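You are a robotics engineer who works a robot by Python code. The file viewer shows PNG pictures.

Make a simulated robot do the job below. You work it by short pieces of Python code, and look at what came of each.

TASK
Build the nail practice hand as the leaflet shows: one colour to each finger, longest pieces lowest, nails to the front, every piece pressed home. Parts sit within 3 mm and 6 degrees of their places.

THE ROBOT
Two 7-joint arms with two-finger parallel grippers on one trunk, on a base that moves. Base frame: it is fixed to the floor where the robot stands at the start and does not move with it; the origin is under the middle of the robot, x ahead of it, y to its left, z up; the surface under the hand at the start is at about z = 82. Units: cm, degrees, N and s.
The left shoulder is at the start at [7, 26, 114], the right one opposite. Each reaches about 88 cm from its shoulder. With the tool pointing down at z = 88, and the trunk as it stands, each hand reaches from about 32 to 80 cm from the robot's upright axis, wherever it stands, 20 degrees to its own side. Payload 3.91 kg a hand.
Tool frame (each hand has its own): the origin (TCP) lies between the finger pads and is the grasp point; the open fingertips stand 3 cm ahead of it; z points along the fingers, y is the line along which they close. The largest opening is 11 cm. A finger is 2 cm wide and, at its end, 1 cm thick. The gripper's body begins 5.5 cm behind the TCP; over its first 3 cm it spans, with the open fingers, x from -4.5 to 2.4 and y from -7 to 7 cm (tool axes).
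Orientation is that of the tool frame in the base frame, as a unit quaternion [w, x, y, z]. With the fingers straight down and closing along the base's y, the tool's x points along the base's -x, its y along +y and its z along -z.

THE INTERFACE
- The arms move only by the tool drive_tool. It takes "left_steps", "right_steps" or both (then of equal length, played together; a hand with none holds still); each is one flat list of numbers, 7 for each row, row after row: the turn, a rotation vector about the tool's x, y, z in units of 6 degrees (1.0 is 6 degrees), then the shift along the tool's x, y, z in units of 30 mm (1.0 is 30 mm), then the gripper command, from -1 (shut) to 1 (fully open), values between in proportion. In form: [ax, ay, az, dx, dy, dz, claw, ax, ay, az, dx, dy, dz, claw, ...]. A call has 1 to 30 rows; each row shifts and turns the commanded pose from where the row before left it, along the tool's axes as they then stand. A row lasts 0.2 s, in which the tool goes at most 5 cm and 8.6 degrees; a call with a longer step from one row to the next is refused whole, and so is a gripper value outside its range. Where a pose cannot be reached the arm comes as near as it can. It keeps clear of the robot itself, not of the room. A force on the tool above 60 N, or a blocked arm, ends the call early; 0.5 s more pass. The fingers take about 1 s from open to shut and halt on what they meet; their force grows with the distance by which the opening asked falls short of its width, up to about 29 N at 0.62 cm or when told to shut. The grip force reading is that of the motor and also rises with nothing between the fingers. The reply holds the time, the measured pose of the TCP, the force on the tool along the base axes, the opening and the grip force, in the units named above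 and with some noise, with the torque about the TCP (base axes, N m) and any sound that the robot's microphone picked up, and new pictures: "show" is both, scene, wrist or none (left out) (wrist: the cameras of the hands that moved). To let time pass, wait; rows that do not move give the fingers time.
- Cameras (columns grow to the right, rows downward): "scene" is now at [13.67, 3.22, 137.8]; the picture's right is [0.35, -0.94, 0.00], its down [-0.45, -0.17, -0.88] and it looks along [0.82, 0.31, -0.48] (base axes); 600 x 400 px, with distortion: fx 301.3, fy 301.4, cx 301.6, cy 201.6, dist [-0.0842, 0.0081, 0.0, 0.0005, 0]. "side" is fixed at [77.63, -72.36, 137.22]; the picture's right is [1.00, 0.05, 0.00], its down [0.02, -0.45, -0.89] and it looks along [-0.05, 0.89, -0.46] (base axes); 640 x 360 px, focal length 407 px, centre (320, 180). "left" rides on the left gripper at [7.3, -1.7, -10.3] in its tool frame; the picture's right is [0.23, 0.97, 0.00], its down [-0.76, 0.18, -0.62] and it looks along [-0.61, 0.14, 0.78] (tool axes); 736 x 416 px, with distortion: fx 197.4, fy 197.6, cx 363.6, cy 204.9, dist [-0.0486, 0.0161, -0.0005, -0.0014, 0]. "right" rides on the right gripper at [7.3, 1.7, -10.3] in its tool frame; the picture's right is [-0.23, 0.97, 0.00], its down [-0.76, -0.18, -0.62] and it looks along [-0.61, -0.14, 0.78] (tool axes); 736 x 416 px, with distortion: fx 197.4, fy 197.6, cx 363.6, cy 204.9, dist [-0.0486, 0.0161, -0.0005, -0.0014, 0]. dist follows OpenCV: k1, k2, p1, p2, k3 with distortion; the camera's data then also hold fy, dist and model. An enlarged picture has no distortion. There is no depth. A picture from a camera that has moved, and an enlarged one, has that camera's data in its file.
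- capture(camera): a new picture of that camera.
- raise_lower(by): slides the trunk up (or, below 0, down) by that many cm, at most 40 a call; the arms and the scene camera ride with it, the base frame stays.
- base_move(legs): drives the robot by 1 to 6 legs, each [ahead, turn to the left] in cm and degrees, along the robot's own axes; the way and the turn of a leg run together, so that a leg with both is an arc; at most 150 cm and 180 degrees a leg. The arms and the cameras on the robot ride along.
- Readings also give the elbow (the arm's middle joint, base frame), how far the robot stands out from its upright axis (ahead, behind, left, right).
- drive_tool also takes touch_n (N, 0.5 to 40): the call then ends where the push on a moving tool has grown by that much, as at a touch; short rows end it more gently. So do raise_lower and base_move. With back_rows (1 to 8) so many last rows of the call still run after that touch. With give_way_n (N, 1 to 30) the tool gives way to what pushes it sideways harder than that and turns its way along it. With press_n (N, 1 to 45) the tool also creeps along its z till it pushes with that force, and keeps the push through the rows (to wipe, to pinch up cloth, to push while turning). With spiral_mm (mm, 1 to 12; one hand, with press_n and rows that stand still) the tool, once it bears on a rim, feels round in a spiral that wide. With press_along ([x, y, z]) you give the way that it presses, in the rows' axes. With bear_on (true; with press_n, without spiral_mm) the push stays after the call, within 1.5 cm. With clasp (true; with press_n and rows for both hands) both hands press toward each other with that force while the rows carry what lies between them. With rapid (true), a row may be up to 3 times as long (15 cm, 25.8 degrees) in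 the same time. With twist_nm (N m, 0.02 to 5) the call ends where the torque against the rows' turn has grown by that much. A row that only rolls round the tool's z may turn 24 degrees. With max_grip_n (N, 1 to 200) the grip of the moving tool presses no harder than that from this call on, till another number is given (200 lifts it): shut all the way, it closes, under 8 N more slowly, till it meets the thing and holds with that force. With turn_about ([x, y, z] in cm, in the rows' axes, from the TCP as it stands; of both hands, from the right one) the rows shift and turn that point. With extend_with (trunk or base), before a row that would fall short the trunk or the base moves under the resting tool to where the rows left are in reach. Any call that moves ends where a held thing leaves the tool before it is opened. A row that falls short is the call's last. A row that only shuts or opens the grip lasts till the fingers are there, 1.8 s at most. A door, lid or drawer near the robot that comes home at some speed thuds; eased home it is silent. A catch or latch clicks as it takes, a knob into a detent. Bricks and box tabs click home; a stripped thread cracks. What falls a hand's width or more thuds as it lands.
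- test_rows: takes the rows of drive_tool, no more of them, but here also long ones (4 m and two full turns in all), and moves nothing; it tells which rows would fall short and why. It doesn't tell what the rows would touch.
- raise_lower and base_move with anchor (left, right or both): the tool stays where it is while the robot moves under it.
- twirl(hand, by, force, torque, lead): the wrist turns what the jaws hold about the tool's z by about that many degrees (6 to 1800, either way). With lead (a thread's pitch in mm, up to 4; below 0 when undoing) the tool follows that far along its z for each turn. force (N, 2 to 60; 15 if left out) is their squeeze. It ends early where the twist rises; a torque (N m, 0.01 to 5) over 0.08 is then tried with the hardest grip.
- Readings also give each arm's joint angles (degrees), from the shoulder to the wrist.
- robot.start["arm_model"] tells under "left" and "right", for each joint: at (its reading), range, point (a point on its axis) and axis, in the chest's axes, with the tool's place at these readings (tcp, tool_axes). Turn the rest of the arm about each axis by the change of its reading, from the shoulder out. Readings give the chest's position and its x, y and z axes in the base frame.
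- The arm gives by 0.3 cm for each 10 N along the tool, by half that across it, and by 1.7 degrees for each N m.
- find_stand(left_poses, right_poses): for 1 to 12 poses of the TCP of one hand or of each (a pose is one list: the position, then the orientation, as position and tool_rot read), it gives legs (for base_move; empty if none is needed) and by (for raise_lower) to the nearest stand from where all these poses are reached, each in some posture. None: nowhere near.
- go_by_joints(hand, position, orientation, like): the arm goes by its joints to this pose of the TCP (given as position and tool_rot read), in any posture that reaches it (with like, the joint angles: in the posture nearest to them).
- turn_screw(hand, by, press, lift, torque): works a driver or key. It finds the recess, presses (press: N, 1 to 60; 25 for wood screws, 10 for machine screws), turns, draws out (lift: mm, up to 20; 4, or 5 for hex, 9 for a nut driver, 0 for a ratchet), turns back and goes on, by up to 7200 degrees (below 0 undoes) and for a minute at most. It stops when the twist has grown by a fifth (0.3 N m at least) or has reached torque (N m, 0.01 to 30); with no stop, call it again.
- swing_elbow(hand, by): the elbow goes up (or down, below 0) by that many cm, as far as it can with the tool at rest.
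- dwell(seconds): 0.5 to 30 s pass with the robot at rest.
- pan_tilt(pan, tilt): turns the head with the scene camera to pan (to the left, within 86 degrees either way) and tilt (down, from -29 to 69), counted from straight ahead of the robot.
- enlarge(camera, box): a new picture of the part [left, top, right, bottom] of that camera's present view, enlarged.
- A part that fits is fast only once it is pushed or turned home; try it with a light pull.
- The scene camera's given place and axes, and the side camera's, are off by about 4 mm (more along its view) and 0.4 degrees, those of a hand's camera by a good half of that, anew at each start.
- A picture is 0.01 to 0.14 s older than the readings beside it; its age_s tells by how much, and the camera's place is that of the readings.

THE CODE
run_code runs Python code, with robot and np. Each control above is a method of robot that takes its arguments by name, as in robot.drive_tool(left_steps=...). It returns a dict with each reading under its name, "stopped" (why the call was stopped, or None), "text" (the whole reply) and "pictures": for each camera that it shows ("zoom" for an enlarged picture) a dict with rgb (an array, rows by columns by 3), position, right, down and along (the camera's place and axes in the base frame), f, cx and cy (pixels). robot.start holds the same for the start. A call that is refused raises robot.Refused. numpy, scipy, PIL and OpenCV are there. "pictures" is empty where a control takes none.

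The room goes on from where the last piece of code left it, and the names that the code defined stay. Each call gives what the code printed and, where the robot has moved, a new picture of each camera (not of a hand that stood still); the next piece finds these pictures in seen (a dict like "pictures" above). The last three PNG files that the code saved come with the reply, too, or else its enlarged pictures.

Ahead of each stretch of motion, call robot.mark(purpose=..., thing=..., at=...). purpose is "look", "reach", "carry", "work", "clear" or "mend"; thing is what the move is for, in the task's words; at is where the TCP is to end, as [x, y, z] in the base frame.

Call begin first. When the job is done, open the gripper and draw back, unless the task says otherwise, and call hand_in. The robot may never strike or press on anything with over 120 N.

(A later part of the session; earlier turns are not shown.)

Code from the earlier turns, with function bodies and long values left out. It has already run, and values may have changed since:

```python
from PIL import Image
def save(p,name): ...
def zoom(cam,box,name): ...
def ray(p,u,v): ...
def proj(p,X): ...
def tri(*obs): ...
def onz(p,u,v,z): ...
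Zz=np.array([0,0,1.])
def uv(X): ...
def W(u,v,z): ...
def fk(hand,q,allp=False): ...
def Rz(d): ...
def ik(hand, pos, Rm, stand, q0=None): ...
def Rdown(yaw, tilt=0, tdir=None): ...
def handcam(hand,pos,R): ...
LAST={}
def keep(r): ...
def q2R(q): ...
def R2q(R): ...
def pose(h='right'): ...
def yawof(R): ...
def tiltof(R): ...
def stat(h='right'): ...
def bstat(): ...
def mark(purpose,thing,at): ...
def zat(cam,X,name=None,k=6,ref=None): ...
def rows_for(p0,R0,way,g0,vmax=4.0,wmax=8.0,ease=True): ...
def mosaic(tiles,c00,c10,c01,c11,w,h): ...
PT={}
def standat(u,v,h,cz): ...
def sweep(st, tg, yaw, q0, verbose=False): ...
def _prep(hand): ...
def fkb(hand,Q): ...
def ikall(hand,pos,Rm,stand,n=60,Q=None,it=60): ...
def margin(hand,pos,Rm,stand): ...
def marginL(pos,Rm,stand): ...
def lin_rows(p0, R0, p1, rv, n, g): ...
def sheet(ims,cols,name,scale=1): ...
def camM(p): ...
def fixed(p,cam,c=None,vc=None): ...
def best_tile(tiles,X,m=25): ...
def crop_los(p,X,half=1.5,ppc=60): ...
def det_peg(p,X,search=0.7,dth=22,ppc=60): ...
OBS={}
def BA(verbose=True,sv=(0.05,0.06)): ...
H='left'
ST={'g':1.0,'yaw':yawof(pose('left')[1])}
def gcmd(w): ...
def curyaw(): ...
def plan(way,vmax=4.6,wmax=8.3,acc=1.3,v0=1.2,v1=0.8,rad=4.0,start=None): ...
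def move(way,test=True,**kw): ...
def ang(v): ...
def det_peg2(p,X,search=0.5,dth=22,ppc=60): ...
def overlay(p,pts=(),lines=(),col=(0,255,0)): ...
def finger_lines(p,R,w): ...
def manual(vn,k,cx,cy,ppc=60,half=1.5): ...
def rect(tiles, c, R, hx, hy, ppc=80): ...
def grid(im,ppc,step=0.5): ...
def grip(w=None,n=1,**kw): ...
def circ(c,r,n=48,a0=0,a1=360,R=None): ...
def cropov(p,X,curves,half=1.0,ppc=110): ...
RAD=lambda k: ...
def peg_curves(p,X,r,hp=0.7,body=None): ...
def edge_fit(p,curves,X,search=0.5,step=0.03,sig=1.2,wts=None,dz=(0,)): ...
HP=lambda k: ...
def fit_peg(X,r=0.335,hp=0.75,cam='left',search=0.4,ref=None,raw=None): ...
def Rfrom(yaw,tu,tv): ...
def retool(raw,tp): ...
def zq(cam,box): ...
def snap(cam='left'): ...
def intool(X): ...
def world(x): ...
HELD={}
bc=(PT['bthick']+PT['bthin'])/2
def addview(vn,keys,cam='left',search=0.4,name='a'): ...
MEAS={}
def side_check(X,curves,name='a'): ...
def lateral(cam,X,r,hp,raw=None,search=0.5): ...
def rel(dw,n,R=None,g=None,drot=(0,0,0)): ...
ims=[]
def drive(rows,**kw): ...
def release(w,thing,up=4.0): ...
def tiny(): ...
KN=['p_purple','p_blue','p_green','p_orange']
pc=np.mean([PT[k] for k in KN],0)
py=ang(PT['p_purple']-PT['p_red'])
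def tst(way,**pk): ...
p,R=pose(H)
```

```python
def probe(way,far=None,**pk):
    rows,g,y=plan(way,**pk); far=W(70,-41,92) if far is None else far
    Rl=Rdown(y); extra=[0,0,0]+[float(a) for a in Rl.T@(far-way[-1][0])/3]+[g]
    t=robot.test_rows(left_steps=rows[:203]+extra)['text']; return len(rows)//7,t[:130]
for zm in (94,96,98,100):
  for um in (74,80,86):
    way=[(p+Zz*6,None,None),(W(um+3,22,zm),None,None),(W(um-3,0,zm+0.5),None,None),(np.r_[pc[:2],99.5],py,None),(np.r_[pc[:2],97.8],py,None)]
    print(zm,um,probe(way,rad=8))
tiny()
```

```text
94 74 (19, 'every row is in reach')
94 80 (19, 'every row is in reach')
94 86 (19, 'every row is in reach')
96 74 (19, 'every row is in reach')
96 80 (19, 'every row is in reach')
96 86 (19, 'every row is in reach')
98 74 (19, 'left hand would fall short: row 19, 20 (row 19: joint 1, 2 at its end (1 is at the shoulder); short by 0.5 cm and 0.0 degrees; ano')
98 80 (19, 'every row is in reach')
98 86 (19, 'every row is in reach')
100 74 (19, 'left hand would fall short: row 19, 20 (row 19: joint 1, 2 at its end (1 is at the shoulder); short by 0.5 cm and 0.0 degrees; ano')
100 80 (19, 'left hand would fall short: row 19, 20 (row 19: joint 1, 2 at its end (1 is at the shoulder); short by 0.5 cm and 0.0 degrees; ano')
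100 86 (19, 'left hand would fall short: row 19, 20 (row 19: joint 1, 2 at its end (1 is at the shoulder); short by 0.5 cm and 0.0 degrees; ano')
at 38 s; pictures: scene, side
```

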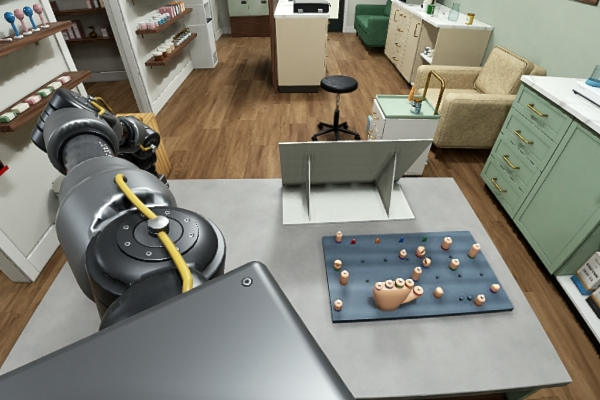

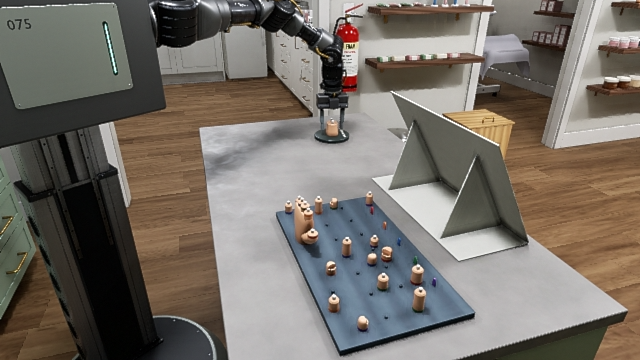

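```python
way=[(p+Zz*6,None,None),(W(83,22,95),None,None),(W(77,0,95.5),None,None),(np.r_[pc[:2],99.5],py,None),(np.r_[pc[:2],97.8],py,None)]
print(probe(way,rad=8))
mark('reach','palm',np.r_[pc[:2],91])
move(way,rad=8)
addview('L5',KN+['p_red','blue2','orange1','blue1','orange2']); bstat()
```

```text
(19, 'every row is in reach')
19 rows; err [ 0.21 -0.03 -0.61] t=42.2 left uvz=[ 67.1  -20.4   97.19] yaw=91.7 tilt=[-0.19 -0.13] F=[-0.01 -0.32  0.5 ] w=6.01 gf=0.2 q=[101.2, 39.6, -115.8, 115.0, -69.4, 0.2, 134.1] stop=None
p_purple [0.   0.08] 0.49 | p_blue [0.01 0.06] 0.44 | p_green [0.   0.06] 0.44 | p_orange [-0.    0.08] 0.35 | p_red [0.48 0.22] 0.13 | blue2 out
orange1 [0.02 0.06] 0.38 | blue1 [0.   0.06] 0.39 | orange2 [ 0.13 -0.35] 0.08 | 
base [18.98  5.33] hd -59.0 chest [16.15, 11.35, 127.39] out [51.8, 28.4, 55.7, 55.9] head [58.0, 41.9]
at 42 s; pictures: scene, left, side, a.png
```

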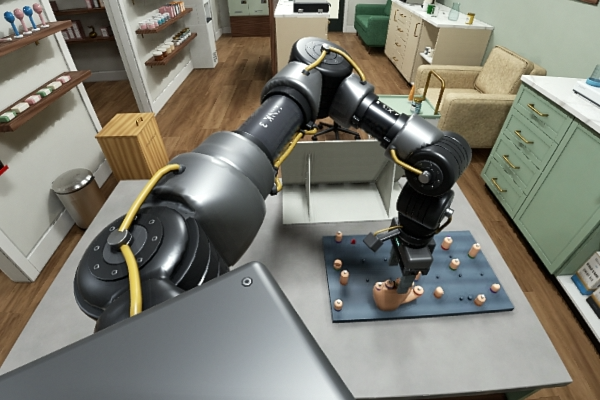

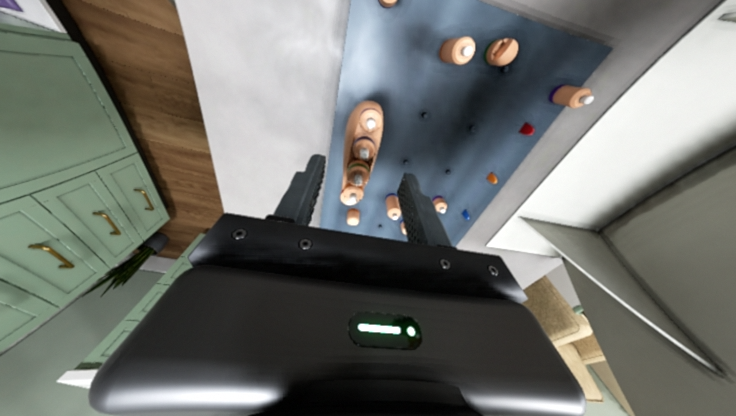

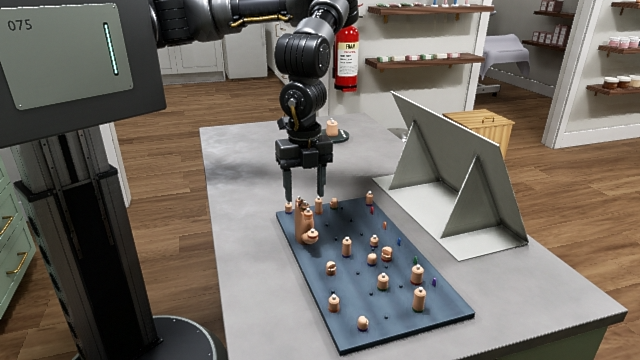

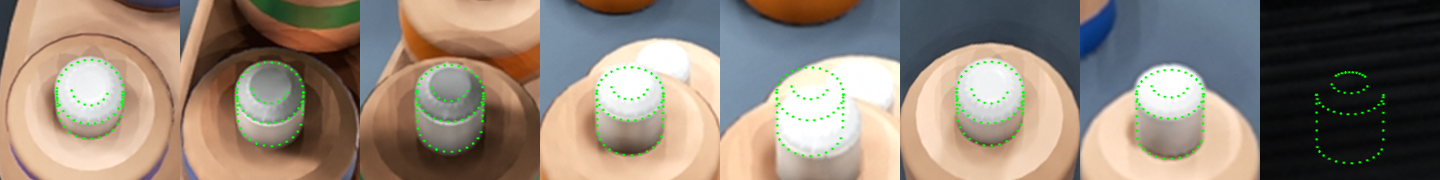

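```python
for k in('p_red','orange2'): OBS.pop(('L5',k))
BA(1,sv=(0.08,0.08))
def stat(h='left'):
    p,R=pose(h); F=np.array(LAST[h+'_ft_force'])
    print(f"t={LAST['clock']} uvz={uv(p)} yaw={yawof(R):.1f} tilt={tiltof(R)} F={uv(F).round(1)} w={LAST[h+'_gripper_width']} gf={LAST[h+'_gripper_force']} q={[int(round(a)) for a in LAST[h+'_joint angles']]} cz={LAST['chest position'][2]}"+(f" STOP={LAST['stopped']}" if LAST['stopped'] else ''))
pc=np.mean([PT[k] for k in KN],0)
move([(np.r_[pc[:2],91.0],py,gcmd(5.6))],test=False)
grip()
ims=[]
for k in('p_purple','p_blue'):
    Y,s,im,raw=fit_peg(PT[k],RAD(k),HP(k)); HELD[k]=intool(Y); print(k,HELD[k],intool(PT[k]),round(s,2)); ims.append(im)
sheet(ims,8,'a')
sheet([overlay(fixed(zat(c,pc-Zz*4,ref=snap(c),k=5),c),pts=[PT[k] for k in KN+['p_red']]) for c in('side','scene')],2,'b')
```

```text
scene [-0.05 -0.27  0.15  0.2   0.1   0.04] sd [0.15 0.2  0.14 0.12 0.1  0.08]
side [-0.42  0.14  0.02  0.24  0.02 -0.22] sd [0.15 0.2  0.19 0.09 0.08 0.11]
left [ 0.02 -0.05 -0.37  0.25 -0.04  0.1 ] sd [0.06 0.12 0.14 0.1  0.1  0.1 ]
right [ 0.15 -0.07  0.25  0.06  0.06 -0.14] sd [0.15 0.17 0.21 0.16 0.16 0.14]
D [-0. -0. -0.  0. -0.  0.] rms 0.012 max 0.033
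L1 [ 0.04  0.02  0.04  0.01 -0.01  0.  ] rms 0.009 max 0.017
L2 [ 0.   -0.02 -0.07 -0.03 -0.01 -0.04] rms 0.012 max 0.018
L3 [-0.03  0.01  0.05  0.    0.01  0.01] rms 0.016 max 0.028
L4 [-0.03 -0.01 -0.01 -0.    0.01  0.  ] rms 0.008 max 0.009
L5 [ 0.02 -0.   -0.   -0.    0.    0.02] rms 0.007 max 0.011
R0 [-0.    0.01 -0.    0.    0.    0.01] rms 0.023 max 0.023
R1 [ 0.01 -0.   -0.01  0.01 -0.01  0.  ] rms 0.007 max 0.012
S0 [ 0.    0.03  0.01 -0.01  0.   -0.  ] rms 0.008 max 0.017
S1 [ 0.   -0.01  0.01  0.   -0.01 -0.  ] rms 0.032 max 0.033
S2 [ 0.01 -0.02 -0.01  0.02 -0.01 -0.  ] rms 0.006 max 0.011
4 rows; err [-0.04 -0.1   0.07] t=43.4 uvz=[ 66.86 -20.43  91.07] yaw=91.7 tilt=[ 0.32 -0.05] F=[-0.3 -0.5 -0.4] w=5.61 gf=0.1 q=[92, 38, -118, 110, -65, -7, 131] cz=127.98
t=44.2 uvz=[ 66.85 -20.5   91.01] yaw=91.7 tilt=[ 0.32 -0.05] F=[-0.4 -0.5 -0.3] w=2.95 gf=29.0 q=[92, 38, -117, 110, -65, -7, 131] cz=127.98
p_purple [ 3.45  0.05 -1.49] [ 3.53  0.06 -1.49] 0.5
p_blue [ 1.23  0.07 -2.19] [ 1.33  0.07 -2.19] 0.41
at 44 s; pictures: scene, left, side, a.png, b.png
```

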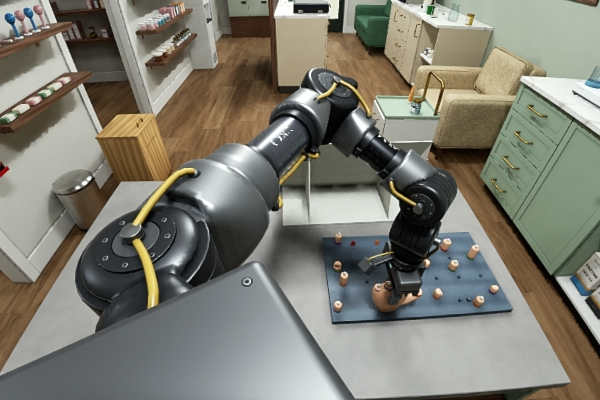

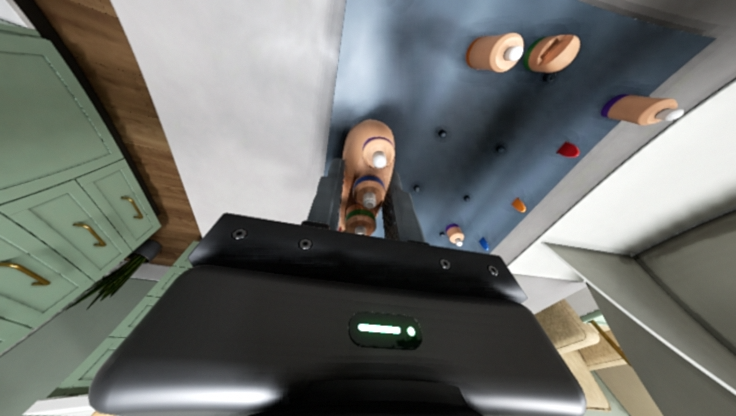

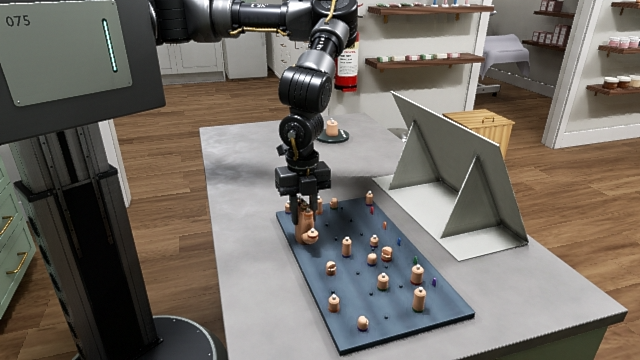

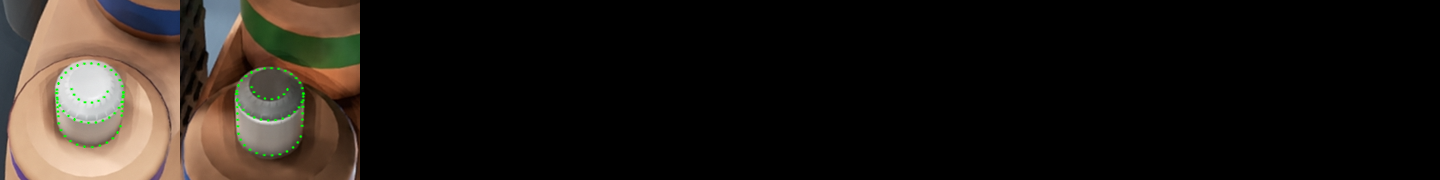

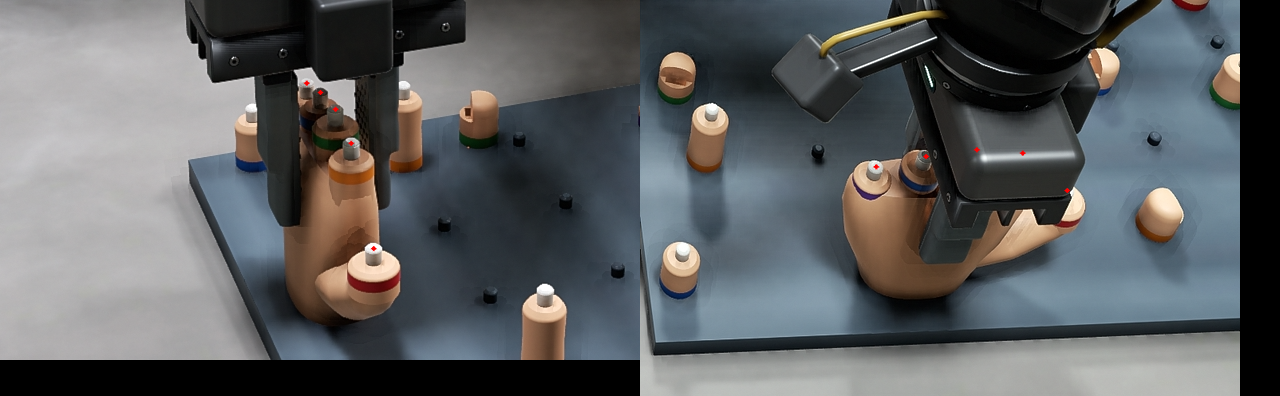

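```python
PALM={k:PT[k]-np.r_[pc[:2],0] for k in KN+['p_red']}; PALM_yaw=py; GZ=pose(H)[0][2]
wc=(PT['wthick']+PT['wthin'])/2; yw=81.0; xb=Rdown(yw)[:,0]
p,R=pose(H)
mark('carry','palm',np.r_[wc[:2],95.7])
way=[(p+Zz*8.5,None,None),(W(79,3,98),None,None),(np.r_[(wc-4.6*xb)[:2],98.5],yw,None)]
move(way,rad=5)
ims=addview('L6',['wthick','wthin'],name=None)
for k in('p_purple','p_blue'):
    Y,s,im,raw=fit_peg(world(HELD[k]),RAD(k),HP(k)); print(k,intool(Y),round(s,2)); ims.append(im)
sheet(ims,4,'a'); print(ang(MEAS['wthin']-MEAS['wthick']),np.linalg.norm(MEAS['wthin']-MEAS['wthick']))
```

```text
18 rows; err [ 0.1   0.13 -0.08] t=48.9 uvz=[94.04 37.64 98.42] yaw=80.9 tilt=[-0.21  0.14] F=[-0.5  1.2 -1.1] w=2.94 gf=28.7 q=[55, 111, -89, 74, -62, 19, 18] cz=127.98
wthick [0.02 0.06] 0.5 | wthin [0.02 0.04] 0.5 | 
p_purple [ 3.43  0.07 -1.49] 0.44
p_blue [ 1.25  0.07 -2.19] 0.5
80.87917667245951 2.2866894616778035
at 49 s; pictures: scene, left, side, a.png
```

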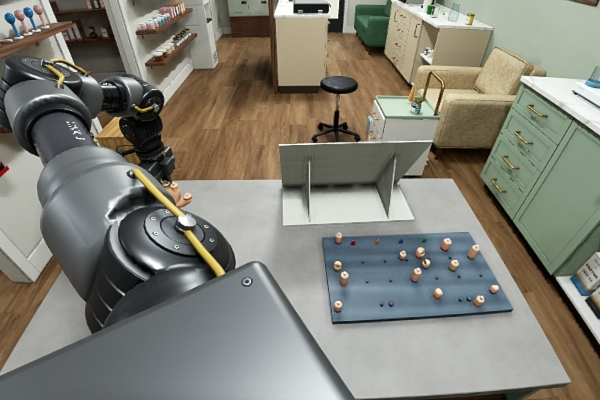

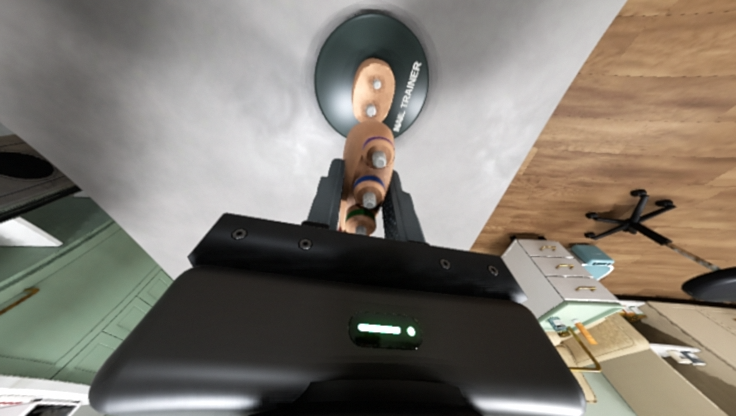

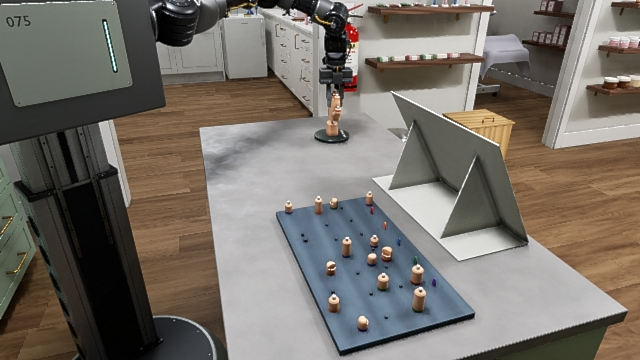

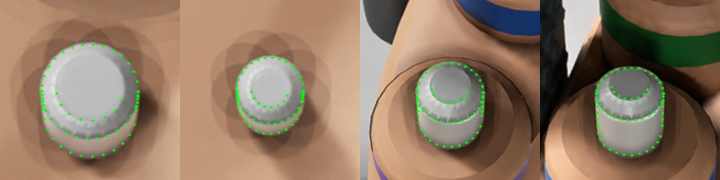

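```python
def align_down(tg,zend,touch=6,gain=0.7,n=None):
    """from the hover: take out the measured error in the first row, then sink with a touch limit"""
    p,R=pose(H); e=(tg-p)*np.array([1,1,0])*gain; dz=p[2]-zend; n=n or max(2,int(np.ceil((dz-0.2)/0.35)))
    r=drive(rel(e-Zz*0.2,1)+rel(-Zz*(dz-0.2),n),touch_n=touch); print('down: err',uv(pose(H)[0]-np.r_[tg[:2],zend]),end=' '); stat(H); return r
def press(f=20,n=5,**kw):
    r=drive([0,0,0,0,0,0,ST['g']]*n,press_n=f,**kw); stat(H); return 'snap' in r['text'] or 'click' in r['text']
wm=(MEAS['wthick']+MEAS['wthin'])/2; yw=80.9; Rt=Rdown(yw); tg=np.r_[(wm-Rt@np.array([0.085,0.04,0]))[:2],97.6]
move([(tg+Zz*0.9,yw,None),(tg,yw,None)],test=False,v1=0.5,rad=1.5)
mark('work','palm',np.r_[tg[:2],95.7])
r=align_down(tg,95.9)
if not r['stopped']: print(press(20))
sheet([zat('side',wc+Zz*2,ref=snap('side')),zat('right',wc+Zz*2,ref=snap('right'))],2,'b')
```

```text
3 rows; err [-0.02 -0.05  0.02] t=50.1 uvz=[94.61 41.98 97.62] yaw=80.9 tilt=[-0.21  0.14] F=[ 0.7  0.1 -1.2] w=2.94 gf=29.6 q=[54, 110, -95, 65, -58, 26, 12] cz=127.98
down: err [ 0.06 -0.23  0.07] t=51.7 uvz=[94.69 41.81 95.97] yaw=81.1 tilt=[-0.26 -0.02] F=[-1.5  0.1 -2. ] w=2.94 gf=28.7 q=[56, 108, -99, 64, -55, 26, 14] cz=127.98
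  >> ['heard: snap, pop']
t=52.8 uvz=[94.65 41.94 95.61] yaw=80.9 tilt=[0.2  0.12] F=[ 0.2  0.  18.7] w=2.94 gf=28.8 q=[57, 108, -100, 64, -54, 26, 14] cz=127.88
True
at 53 s; pictures: scene, left, side, b.png
```

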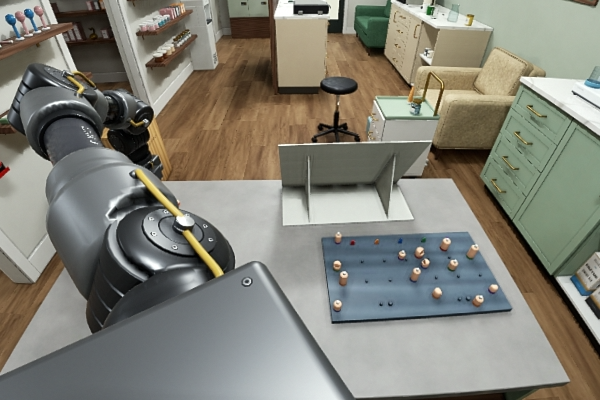

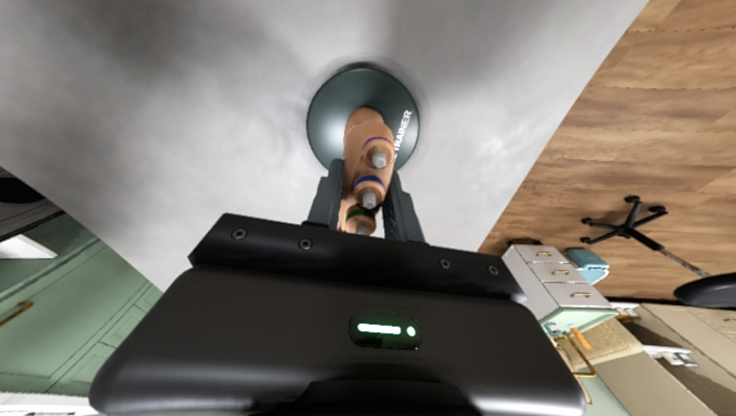

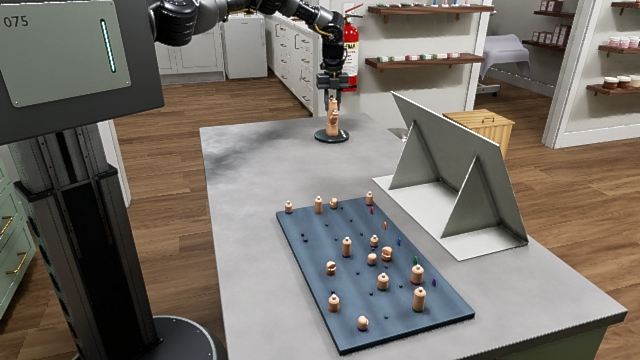

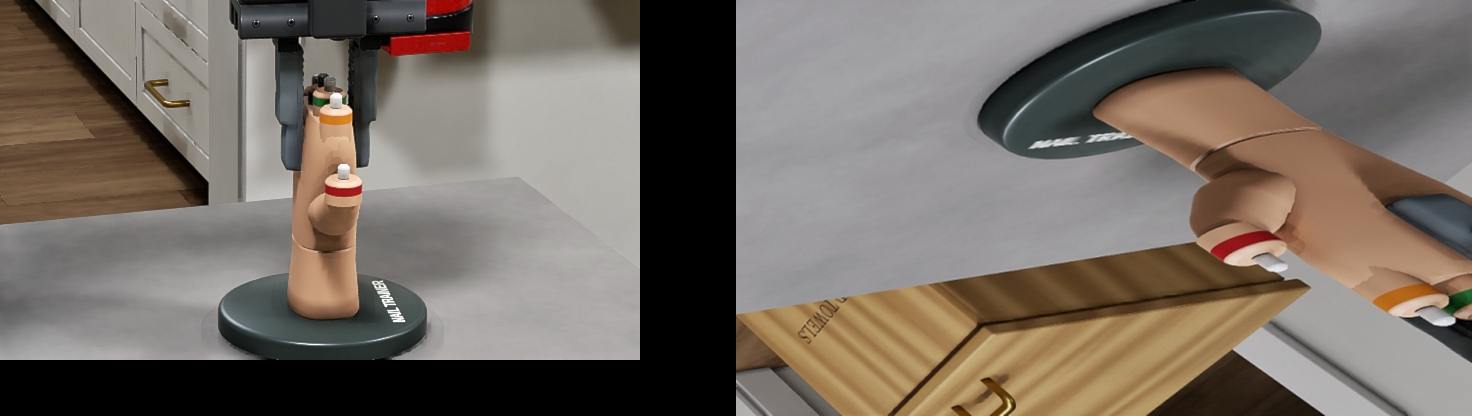

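```python
print(LAST['text'])
ref0=zat('side',wc-Zz*1,ref=snap('side'))
mark('work','palm',pose(H)[0]+Zz*0.2)
r=drive(rel(Zz*0.2,2)+[0,0,0,0,0,0,-1]*3,touch_n=None) if False else drive(rel(Zz*0.2,2)+[0,0,0,0,0,0,-1]*3); stat(H); print(r['text'])
ref1=zat('side',wc-Zz*1,ref=snap('side'))
sheet([ref0['rgb'][:,200:450],ref1['rgb'][:,200:450],np.abs(ref0['rgb'].astype(int)-ref1['rgb'])[:,200:450].clip(0,80).astype(np.uint8)*3],3,'a',2)
```

```text
clock: 52.8
left_position: [74.35, 72.04, 95.61]
left_tool_rot: [0.0, 0.635, 0.772, 0.002]
left_ft_force: [0.2, 0.1, 18.7]
left_mean force: [0.13, -0.72, 11.77]
left_wrist_torque: [-0.11, -0.02, 0.0]
left_gripper_width: 2.94
left_gripper_force: 28.8
left_joint angles: [56.7, 107.7, -100.4, 64.0, -54.0, 26.2, 13.9]
left_elbow: [54.98, 61.14, 132.22]
right_position: [30.33, -34.84, 117.94]
right_tool_rot: [0.004, -0.106, 0.994, -0.002]
right_ft_force: [-0.1, 0.1, 0.1]
right_mean force: [0.11, -0.08, 0.07]
right_wrist_torque: [0.0, 0.04, 0.02]
right_gripper_width: 11.01
right_gripper_force: 0.0
right_joint angles: [137.8, 39.9, -119.5, 132.0, -68.6, 28.1, 127.2]
right_elbow: [8.33, -44.43, 149.79]
left joints allow a turn about the tool's z of: [260.0, -180.0]
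trunk travel left (down, up): [-79.0, 15.0]
robot x, y, heading: [15.97, 11.56, -38.9]
stands out: [46.2, 28.4, 89.6, 56.4]
chest position: [15.89, 11.09, 127.88]
chest axes: [[0.7809, -0.6246, 0.0001], [0.6246, 0.7809, 0.0026], [-0.0017, -0.0019, 1.0]]
head pan, tilt: [58.0, 41.9]
heard: snap, pop
t=53.9 uvz=[94.64 41.95 95.61] yaw=80.9 tilt=[0.26 0.02] F=[ 1.  -0.5 13.8] w=2.94 gf=29.2 q=[57, 108, -100, 64, -54, 26, 14] cz=128.05
clock: 53.9
left_position: [74.33, 72.05, 95.61]
left_tool_rot: [0.001, 0.635, 0.772, 0.002]
left_ft_force: [1.1, -0.1, 13.8]
left_mean force: [1.25, -0.35, 13.4]
left_wrist_torque: [-0.04, -0.01, -0.03]
left_gripper_width: 2.94
left_gripper_force: 29.2
left_joint angles: [56.7, 107.9, -100.4, 64.4, -53.9, 26.1, 14.0]
left_elbow: [54.78, 61.02, 132.33]
right_position: [30.47, -34.96, 117.87]
right_tool_rot: [0.004, -0.106, 0.994, -0.002]
right_ft_force: [0.6, 0.7, 0.4]
right_mean force: [0.42, 0.03, -0.12]
right_wrist_torque: [-0.01, -0.02, -0.04]
right_gripper_width: 11.01
right_gripper_force: 0.0
right_joint angles: [137.8, 39.9, -119.5, 132.0, -68.7, 28.2, 127.2]
right_elbow: [8.33, -44.43, 149.79]
left joints allow a turn about the tool's z of: [260.0, -180.0]
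trunk travel left (down, up): [-79.0, 15.0]
robot x, y, heading: [15.97, 11.56, -38.9]
stands out: [46.3, 28.4, 89.6, 56.3]
chest position: [16.01, 11.33, 128.05]
chest axes: [[0.7809, -0.6246, -0.0001], [0.6246, 0.7809, 0.0018], [-0.0011, -0.0015, 1.0]]
head pan, tilt: [58.0, 41.9]
at 54 s; pictures: scene, side, a.png
```

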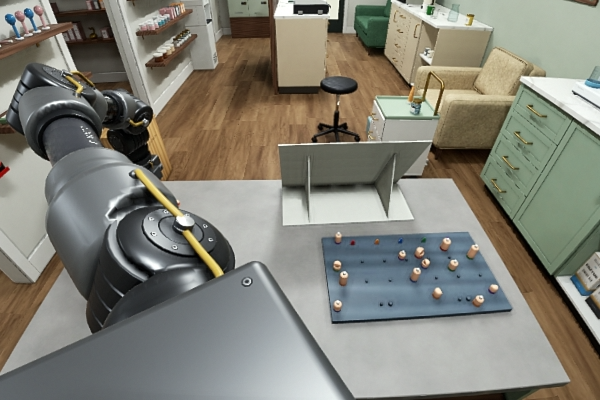

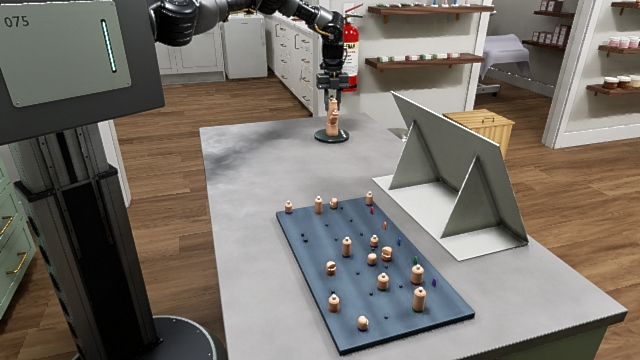

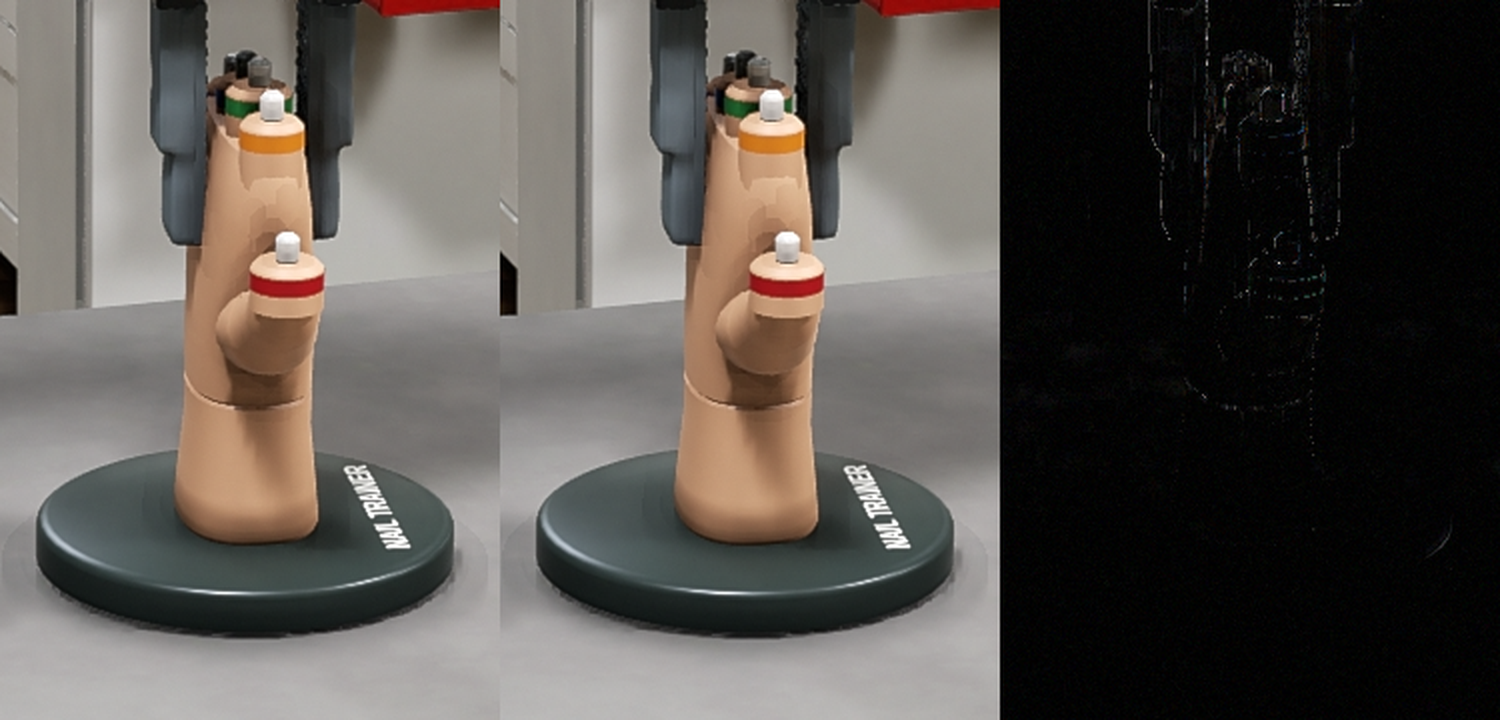

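```python
def mf(): return uv(LAST['left_mean force']) if 'left_mean force' in LAST else None
r=drive(rel(Zz*0.7,3)+[0,0,0,0,0,0,-1]*3); stat(H); print(mf())
ref1=zat('side',wc-Zz*1,ref=snap('side'))
def diff(a,b,name='a'): sheet([a['rgb'][:,200:450],b['rgb'][:,200:450],np.abs(a['rgb'].astype(int)-b['rgb'])[:,200:450].clip(0,80).astype(np.uint8)*3],3,name,1.5)
diff(ref0,ref1)
```

```text
t=55.2 uvz=[94.66 42.01 95.62] yaw=81.0 tilt=[-0.1  -0.06] F=[-0.6  0.  -1.7] w=2.94 gf=28.9 q=[56, 108, -100, 64, -54, 26, 14] cz=127.99
[-0.42 -0.43 -2.14]
at 55 s; pictures: scene, side, a.png
```

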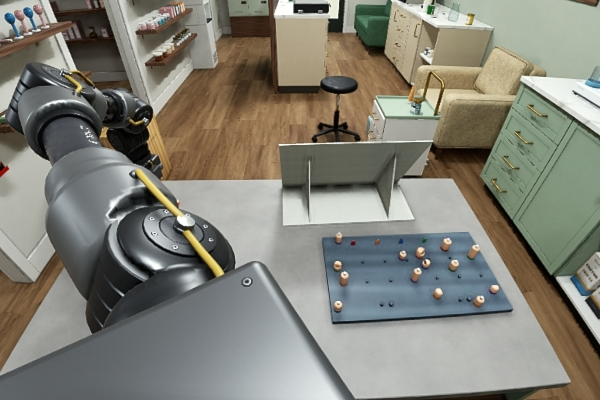

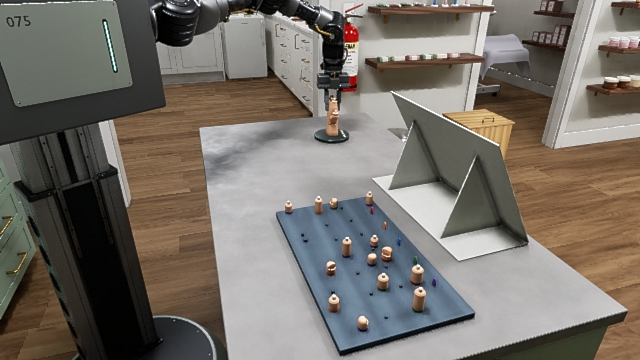

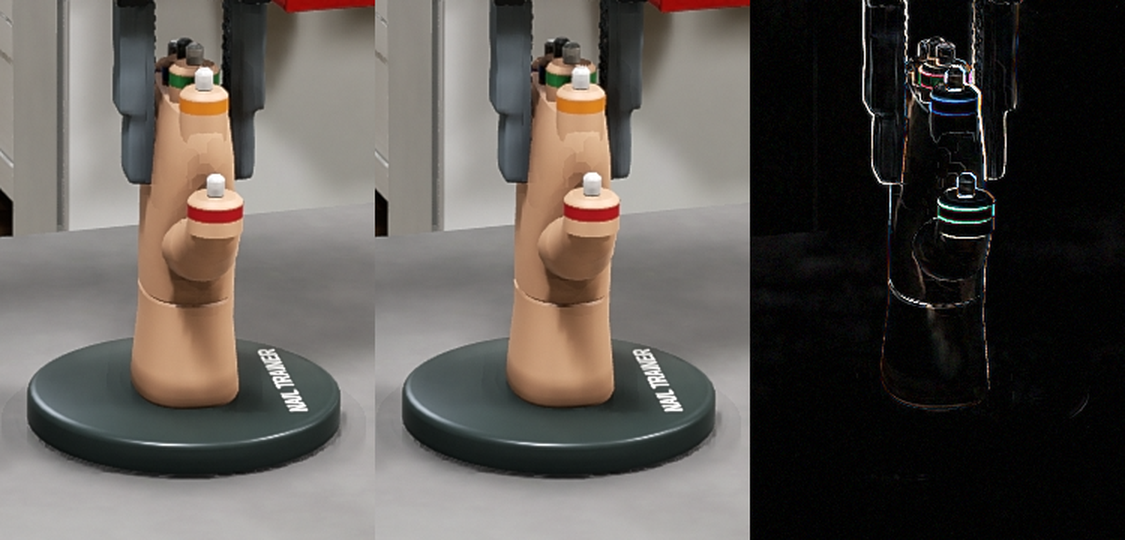

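```python
r=drive(rel(Zz*0.17,1)+[0,0,0,0,0,0,-1]*3); stat(H); print(mf())
ref2=zat('side',wc-Zz*1,ref=snap('side')); diff(ref1,ref2)
```

```text
t=56.1 uvz=[94.77 41.96 95.8 ] yaw=81.0 tilt=[-0.26 -0.02] F=[-0.2  0.2 -2.5] w=2.94 gf=29.1 q=[56, 108, -99, 64, -55, 26, 14] cz=128.0
[-0.72  0.08 -2.98]
at 56 s; pictures: scene, side, a.png
```

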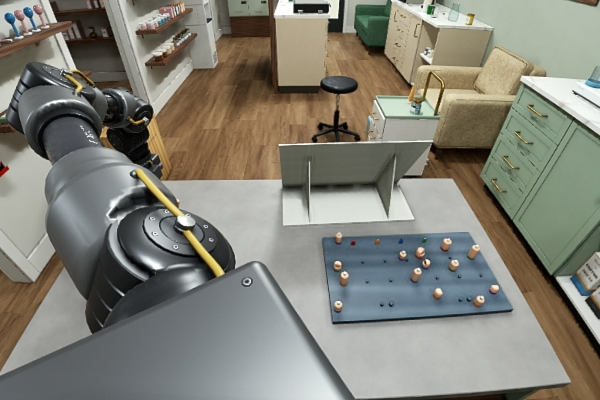

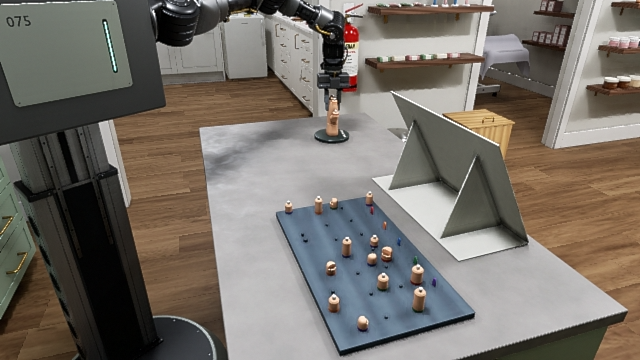

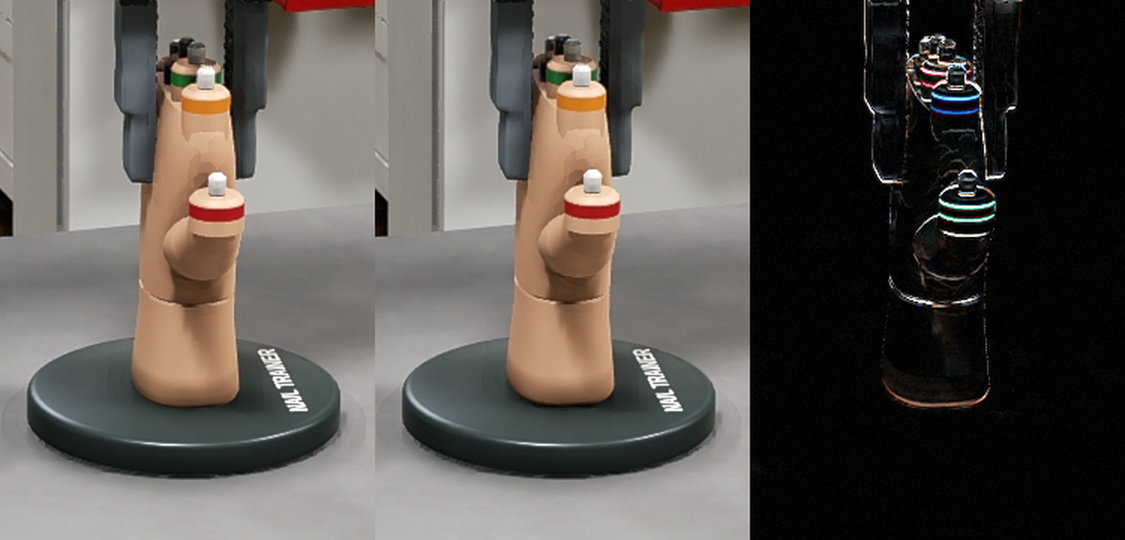

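```python
mark('mend','wrist piece',pose(H)[0]-Zz*0.2)
print(press(9,6)); print(mf(),LAST['left_wrist_torque'])
ref3=zat('side',wc-Zz*1,ref=snap('side')); diff(ref0,ref3)
```

```text
t=57.5 uvz=[94.56 42.   95.62] yaw=80.9 tilt=[ 0.31 -0.08] F=[ 0.6 -1.5  6.6] w=2.94 gf=28.8 q=[56, 108, -100, 65, -54, 26, 14] cz=127.98
False
[ 0.1  -0.57  5.03] [0.02, -0.07, 0.01]
at 58 s; pictures: scene, side, a.png
```

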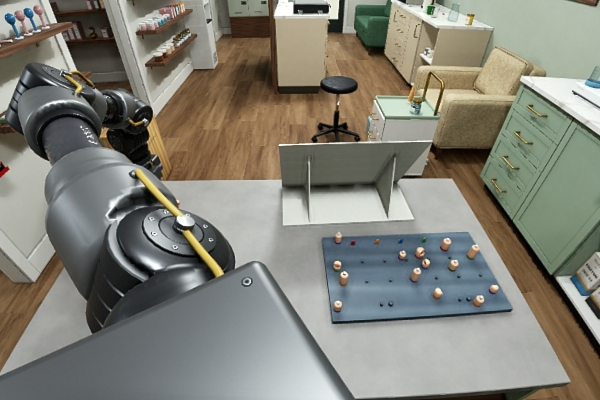

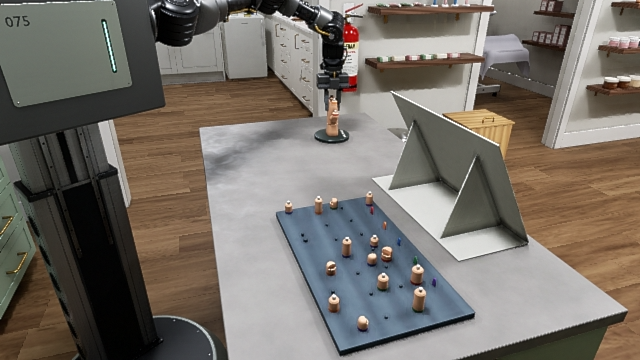

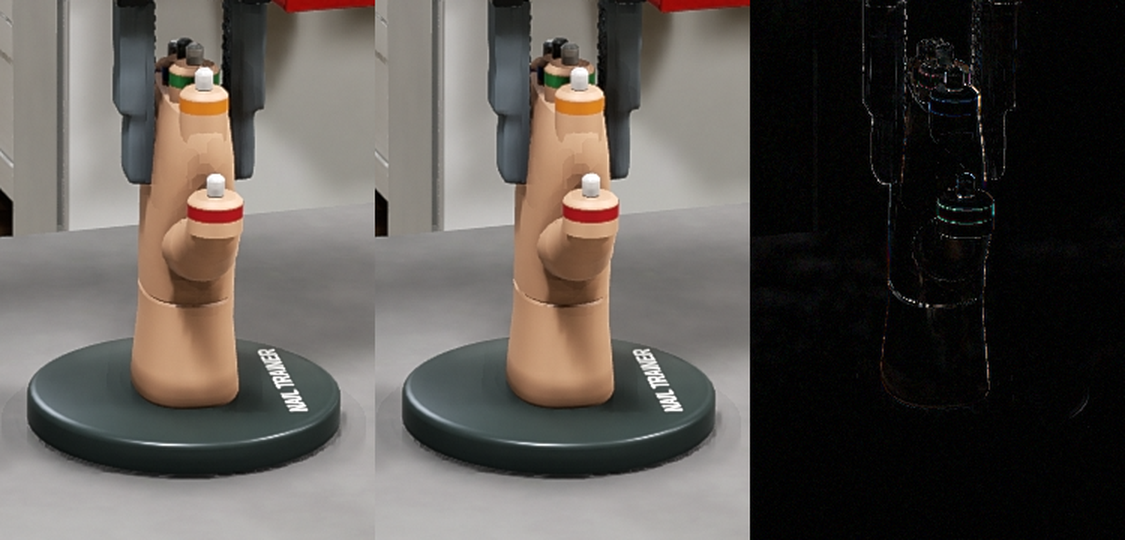

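```python
for f in (13,18,24):
    ok=press(f,5); print(f,mf(),LAST['left_wrist_torque'])
    if ok: break
ref3=zat('side',wc-Zz*1,ref=snap('side')); diff(ref0,ref3)
```

```text
t=58.7 uvz=[94.55 42.01 95.62] yaw=80.9 tilt=[ 0.31 -0.08] F=[ 1.8 -0.9 10.6] w=2.94 gf=29.0 q=[56, 108, -100, 64, -54, 26, 14] cz=127.98
13 [ 1.11 -0.73 10.35] [-0.02, 0.02, -0.01]
t=59.9 uvz=[94.53 42.01 95.62] yaw=81.1 tilt=[ 0.37 -0.18] F=[ 3.  -0.7 15. ] w=2.94 gf=29.2 q=[57, 108, -100, 64, -54, 26, 14] cz=127.88
18 [ 2.15 -0.7  14.62] [-0.03, 0.04, -0.03]
t=61.1 uvz=[94.54 42.01 95.62] yaw=81.1 tilt=[ 0.37 -0.18] F=[ 1.2 -1.  22.3] w=2.94 gf=29.1 q=[56, 108, -101, 64, -54, 27, 14] cz=127.95
24 [ 1.25 -0.54 20.25] [-0.11, 0.07, -0.02]
at 61 s; pictures: scene, side, a.png
```

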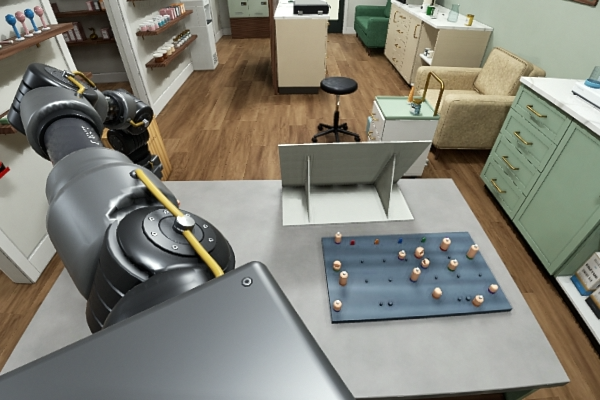

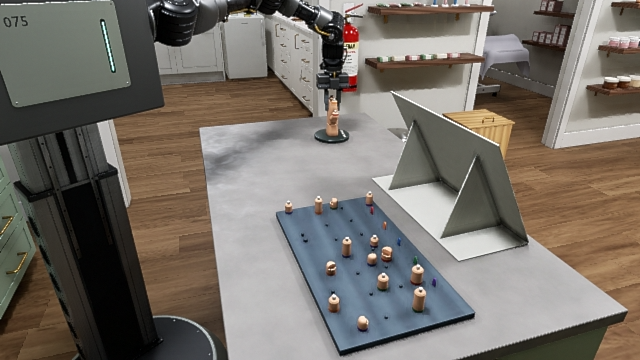

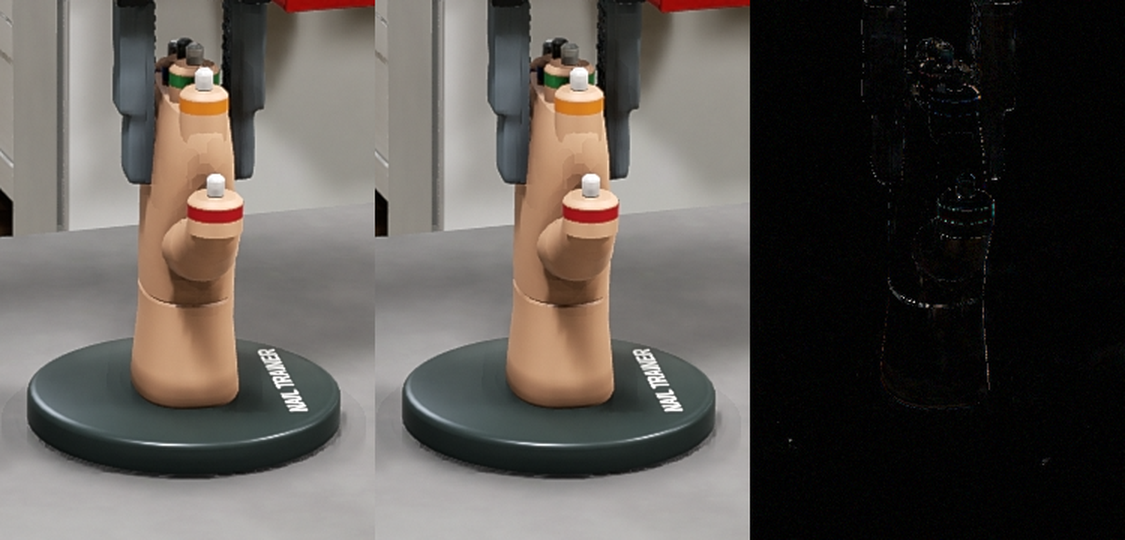

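```python
p=pose(H)[0]; mark('mend','wrist piece',np.r_[p[:2],97.0])
r=drive(rel(Zz*2.35,5)+[0,0,0,0,0,0,-1]*2); stat(H); print(mf())
ref3=zat('side',wc-Zz*1,ref=snap('side')); diff(ref0,ref3)
```

```text
t=62.8 uvz=[94.78 42.13 96.81] yaw=81.0 tilt=[ 0.06 -0.1 ] F=[-0.6 -0.6 -2.2] w=2.94 gf=29.3 q=[55, 109, -97, 65, -56, 26, 13] cz=127.88
[-0.11 -0.22 -2.78]
at 63 s; pictures: scene, left, side, a.png
```

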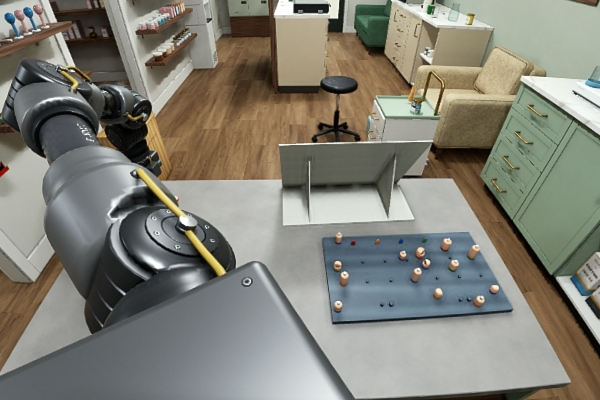

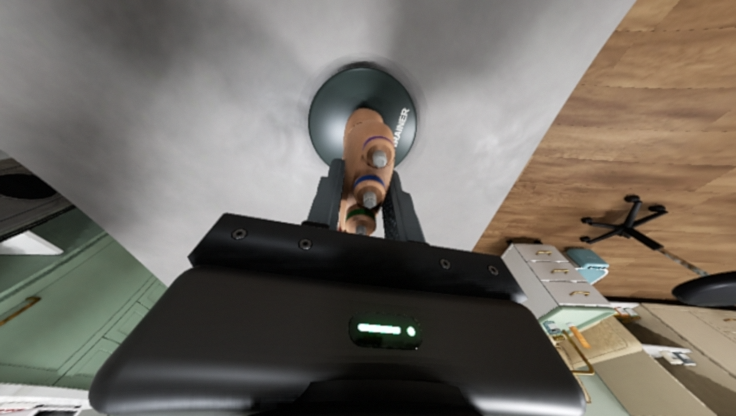

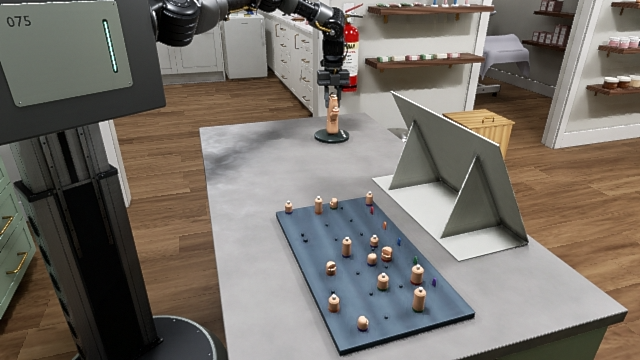

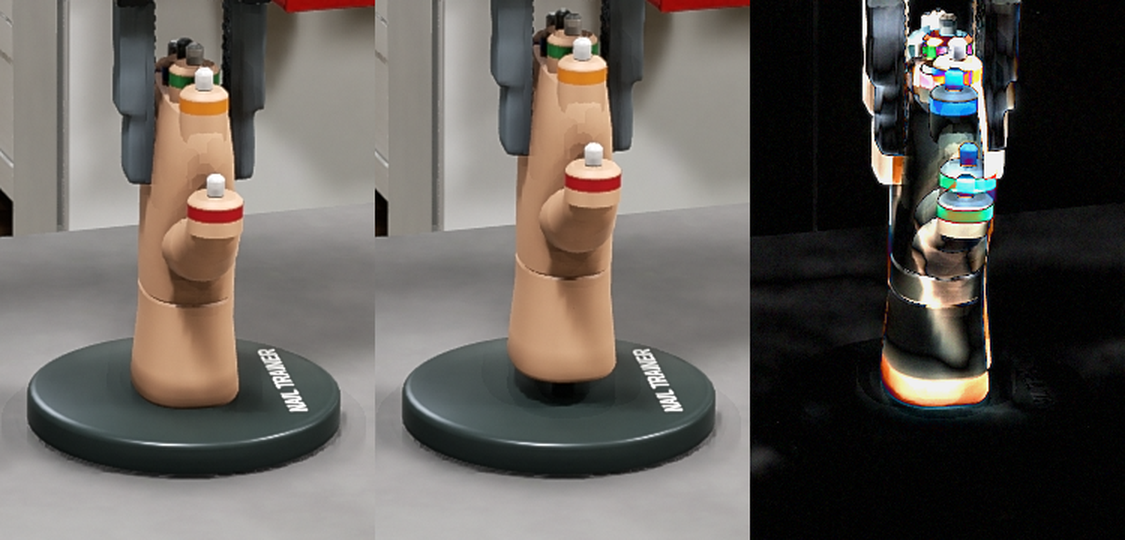

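```python
tg=W(94.66,42.03,0)
r=align_down(tg,95.72,gain=0.8)
if 'snap' not in r['text']:
  for f in (8,14,20):
    ok=press(f,5); print(f,mf(),LAST['left_wrist_torque'])
    if ok: break
ref3=zat('side',wc-Zz*1,ref=snap('side')); diff(ref0,ref3)
```

```text
down: err [ 0.   -0.1   0.03] t=64.4 uvz=[94.66 41.93 95.75] yaw=81.1 tilt=[-0.06  0.1 ] F=[ 1.   1.5 -2. ] w=2.94 gf=28.8 q=[56, 108, -99, 65, -54, 26, 14] cz=127.88
t=65.8 uvz=[94.53 41.95 95.57] yaw=81.0 tilt=[0.35 0.08] F=[0.1 1.5 4.5] w=2.94 gf=29.2 q=[56, 108, -100, 66, -54, 26, 15] cz=127.93
8 [1.39 0.94 4.52] [0.13, -0.08, -0.01]
t=67.0 uvz=[94.51 41.96 95.56] yaw=81.1 tilt=[ 0.57 -0.06] F=[ 1.7  0.1 11.8] w=2.94 gf=29.3 q=[56, 108, -100, 65, -53, 26, 15] cz=128.04
14 [ 1.85  0.42 10.3 ] [0.07, -0.03, 0.0]
t=68.2 uvz=[94.5  41.95 95.56] yaw=81.1 tilt=[ 0.47 -0.12] F=[ 2.1 -0.3 18. ] w=2.94 gf=29.1 q=[56, 108, -100, 65, -53, 26, 15] cz=127.94
20 [ 2.81  0.53 16.55] [-0.03, 0.01, -0.02]
at 68 s; pictures: scene, left, side, a.png
```

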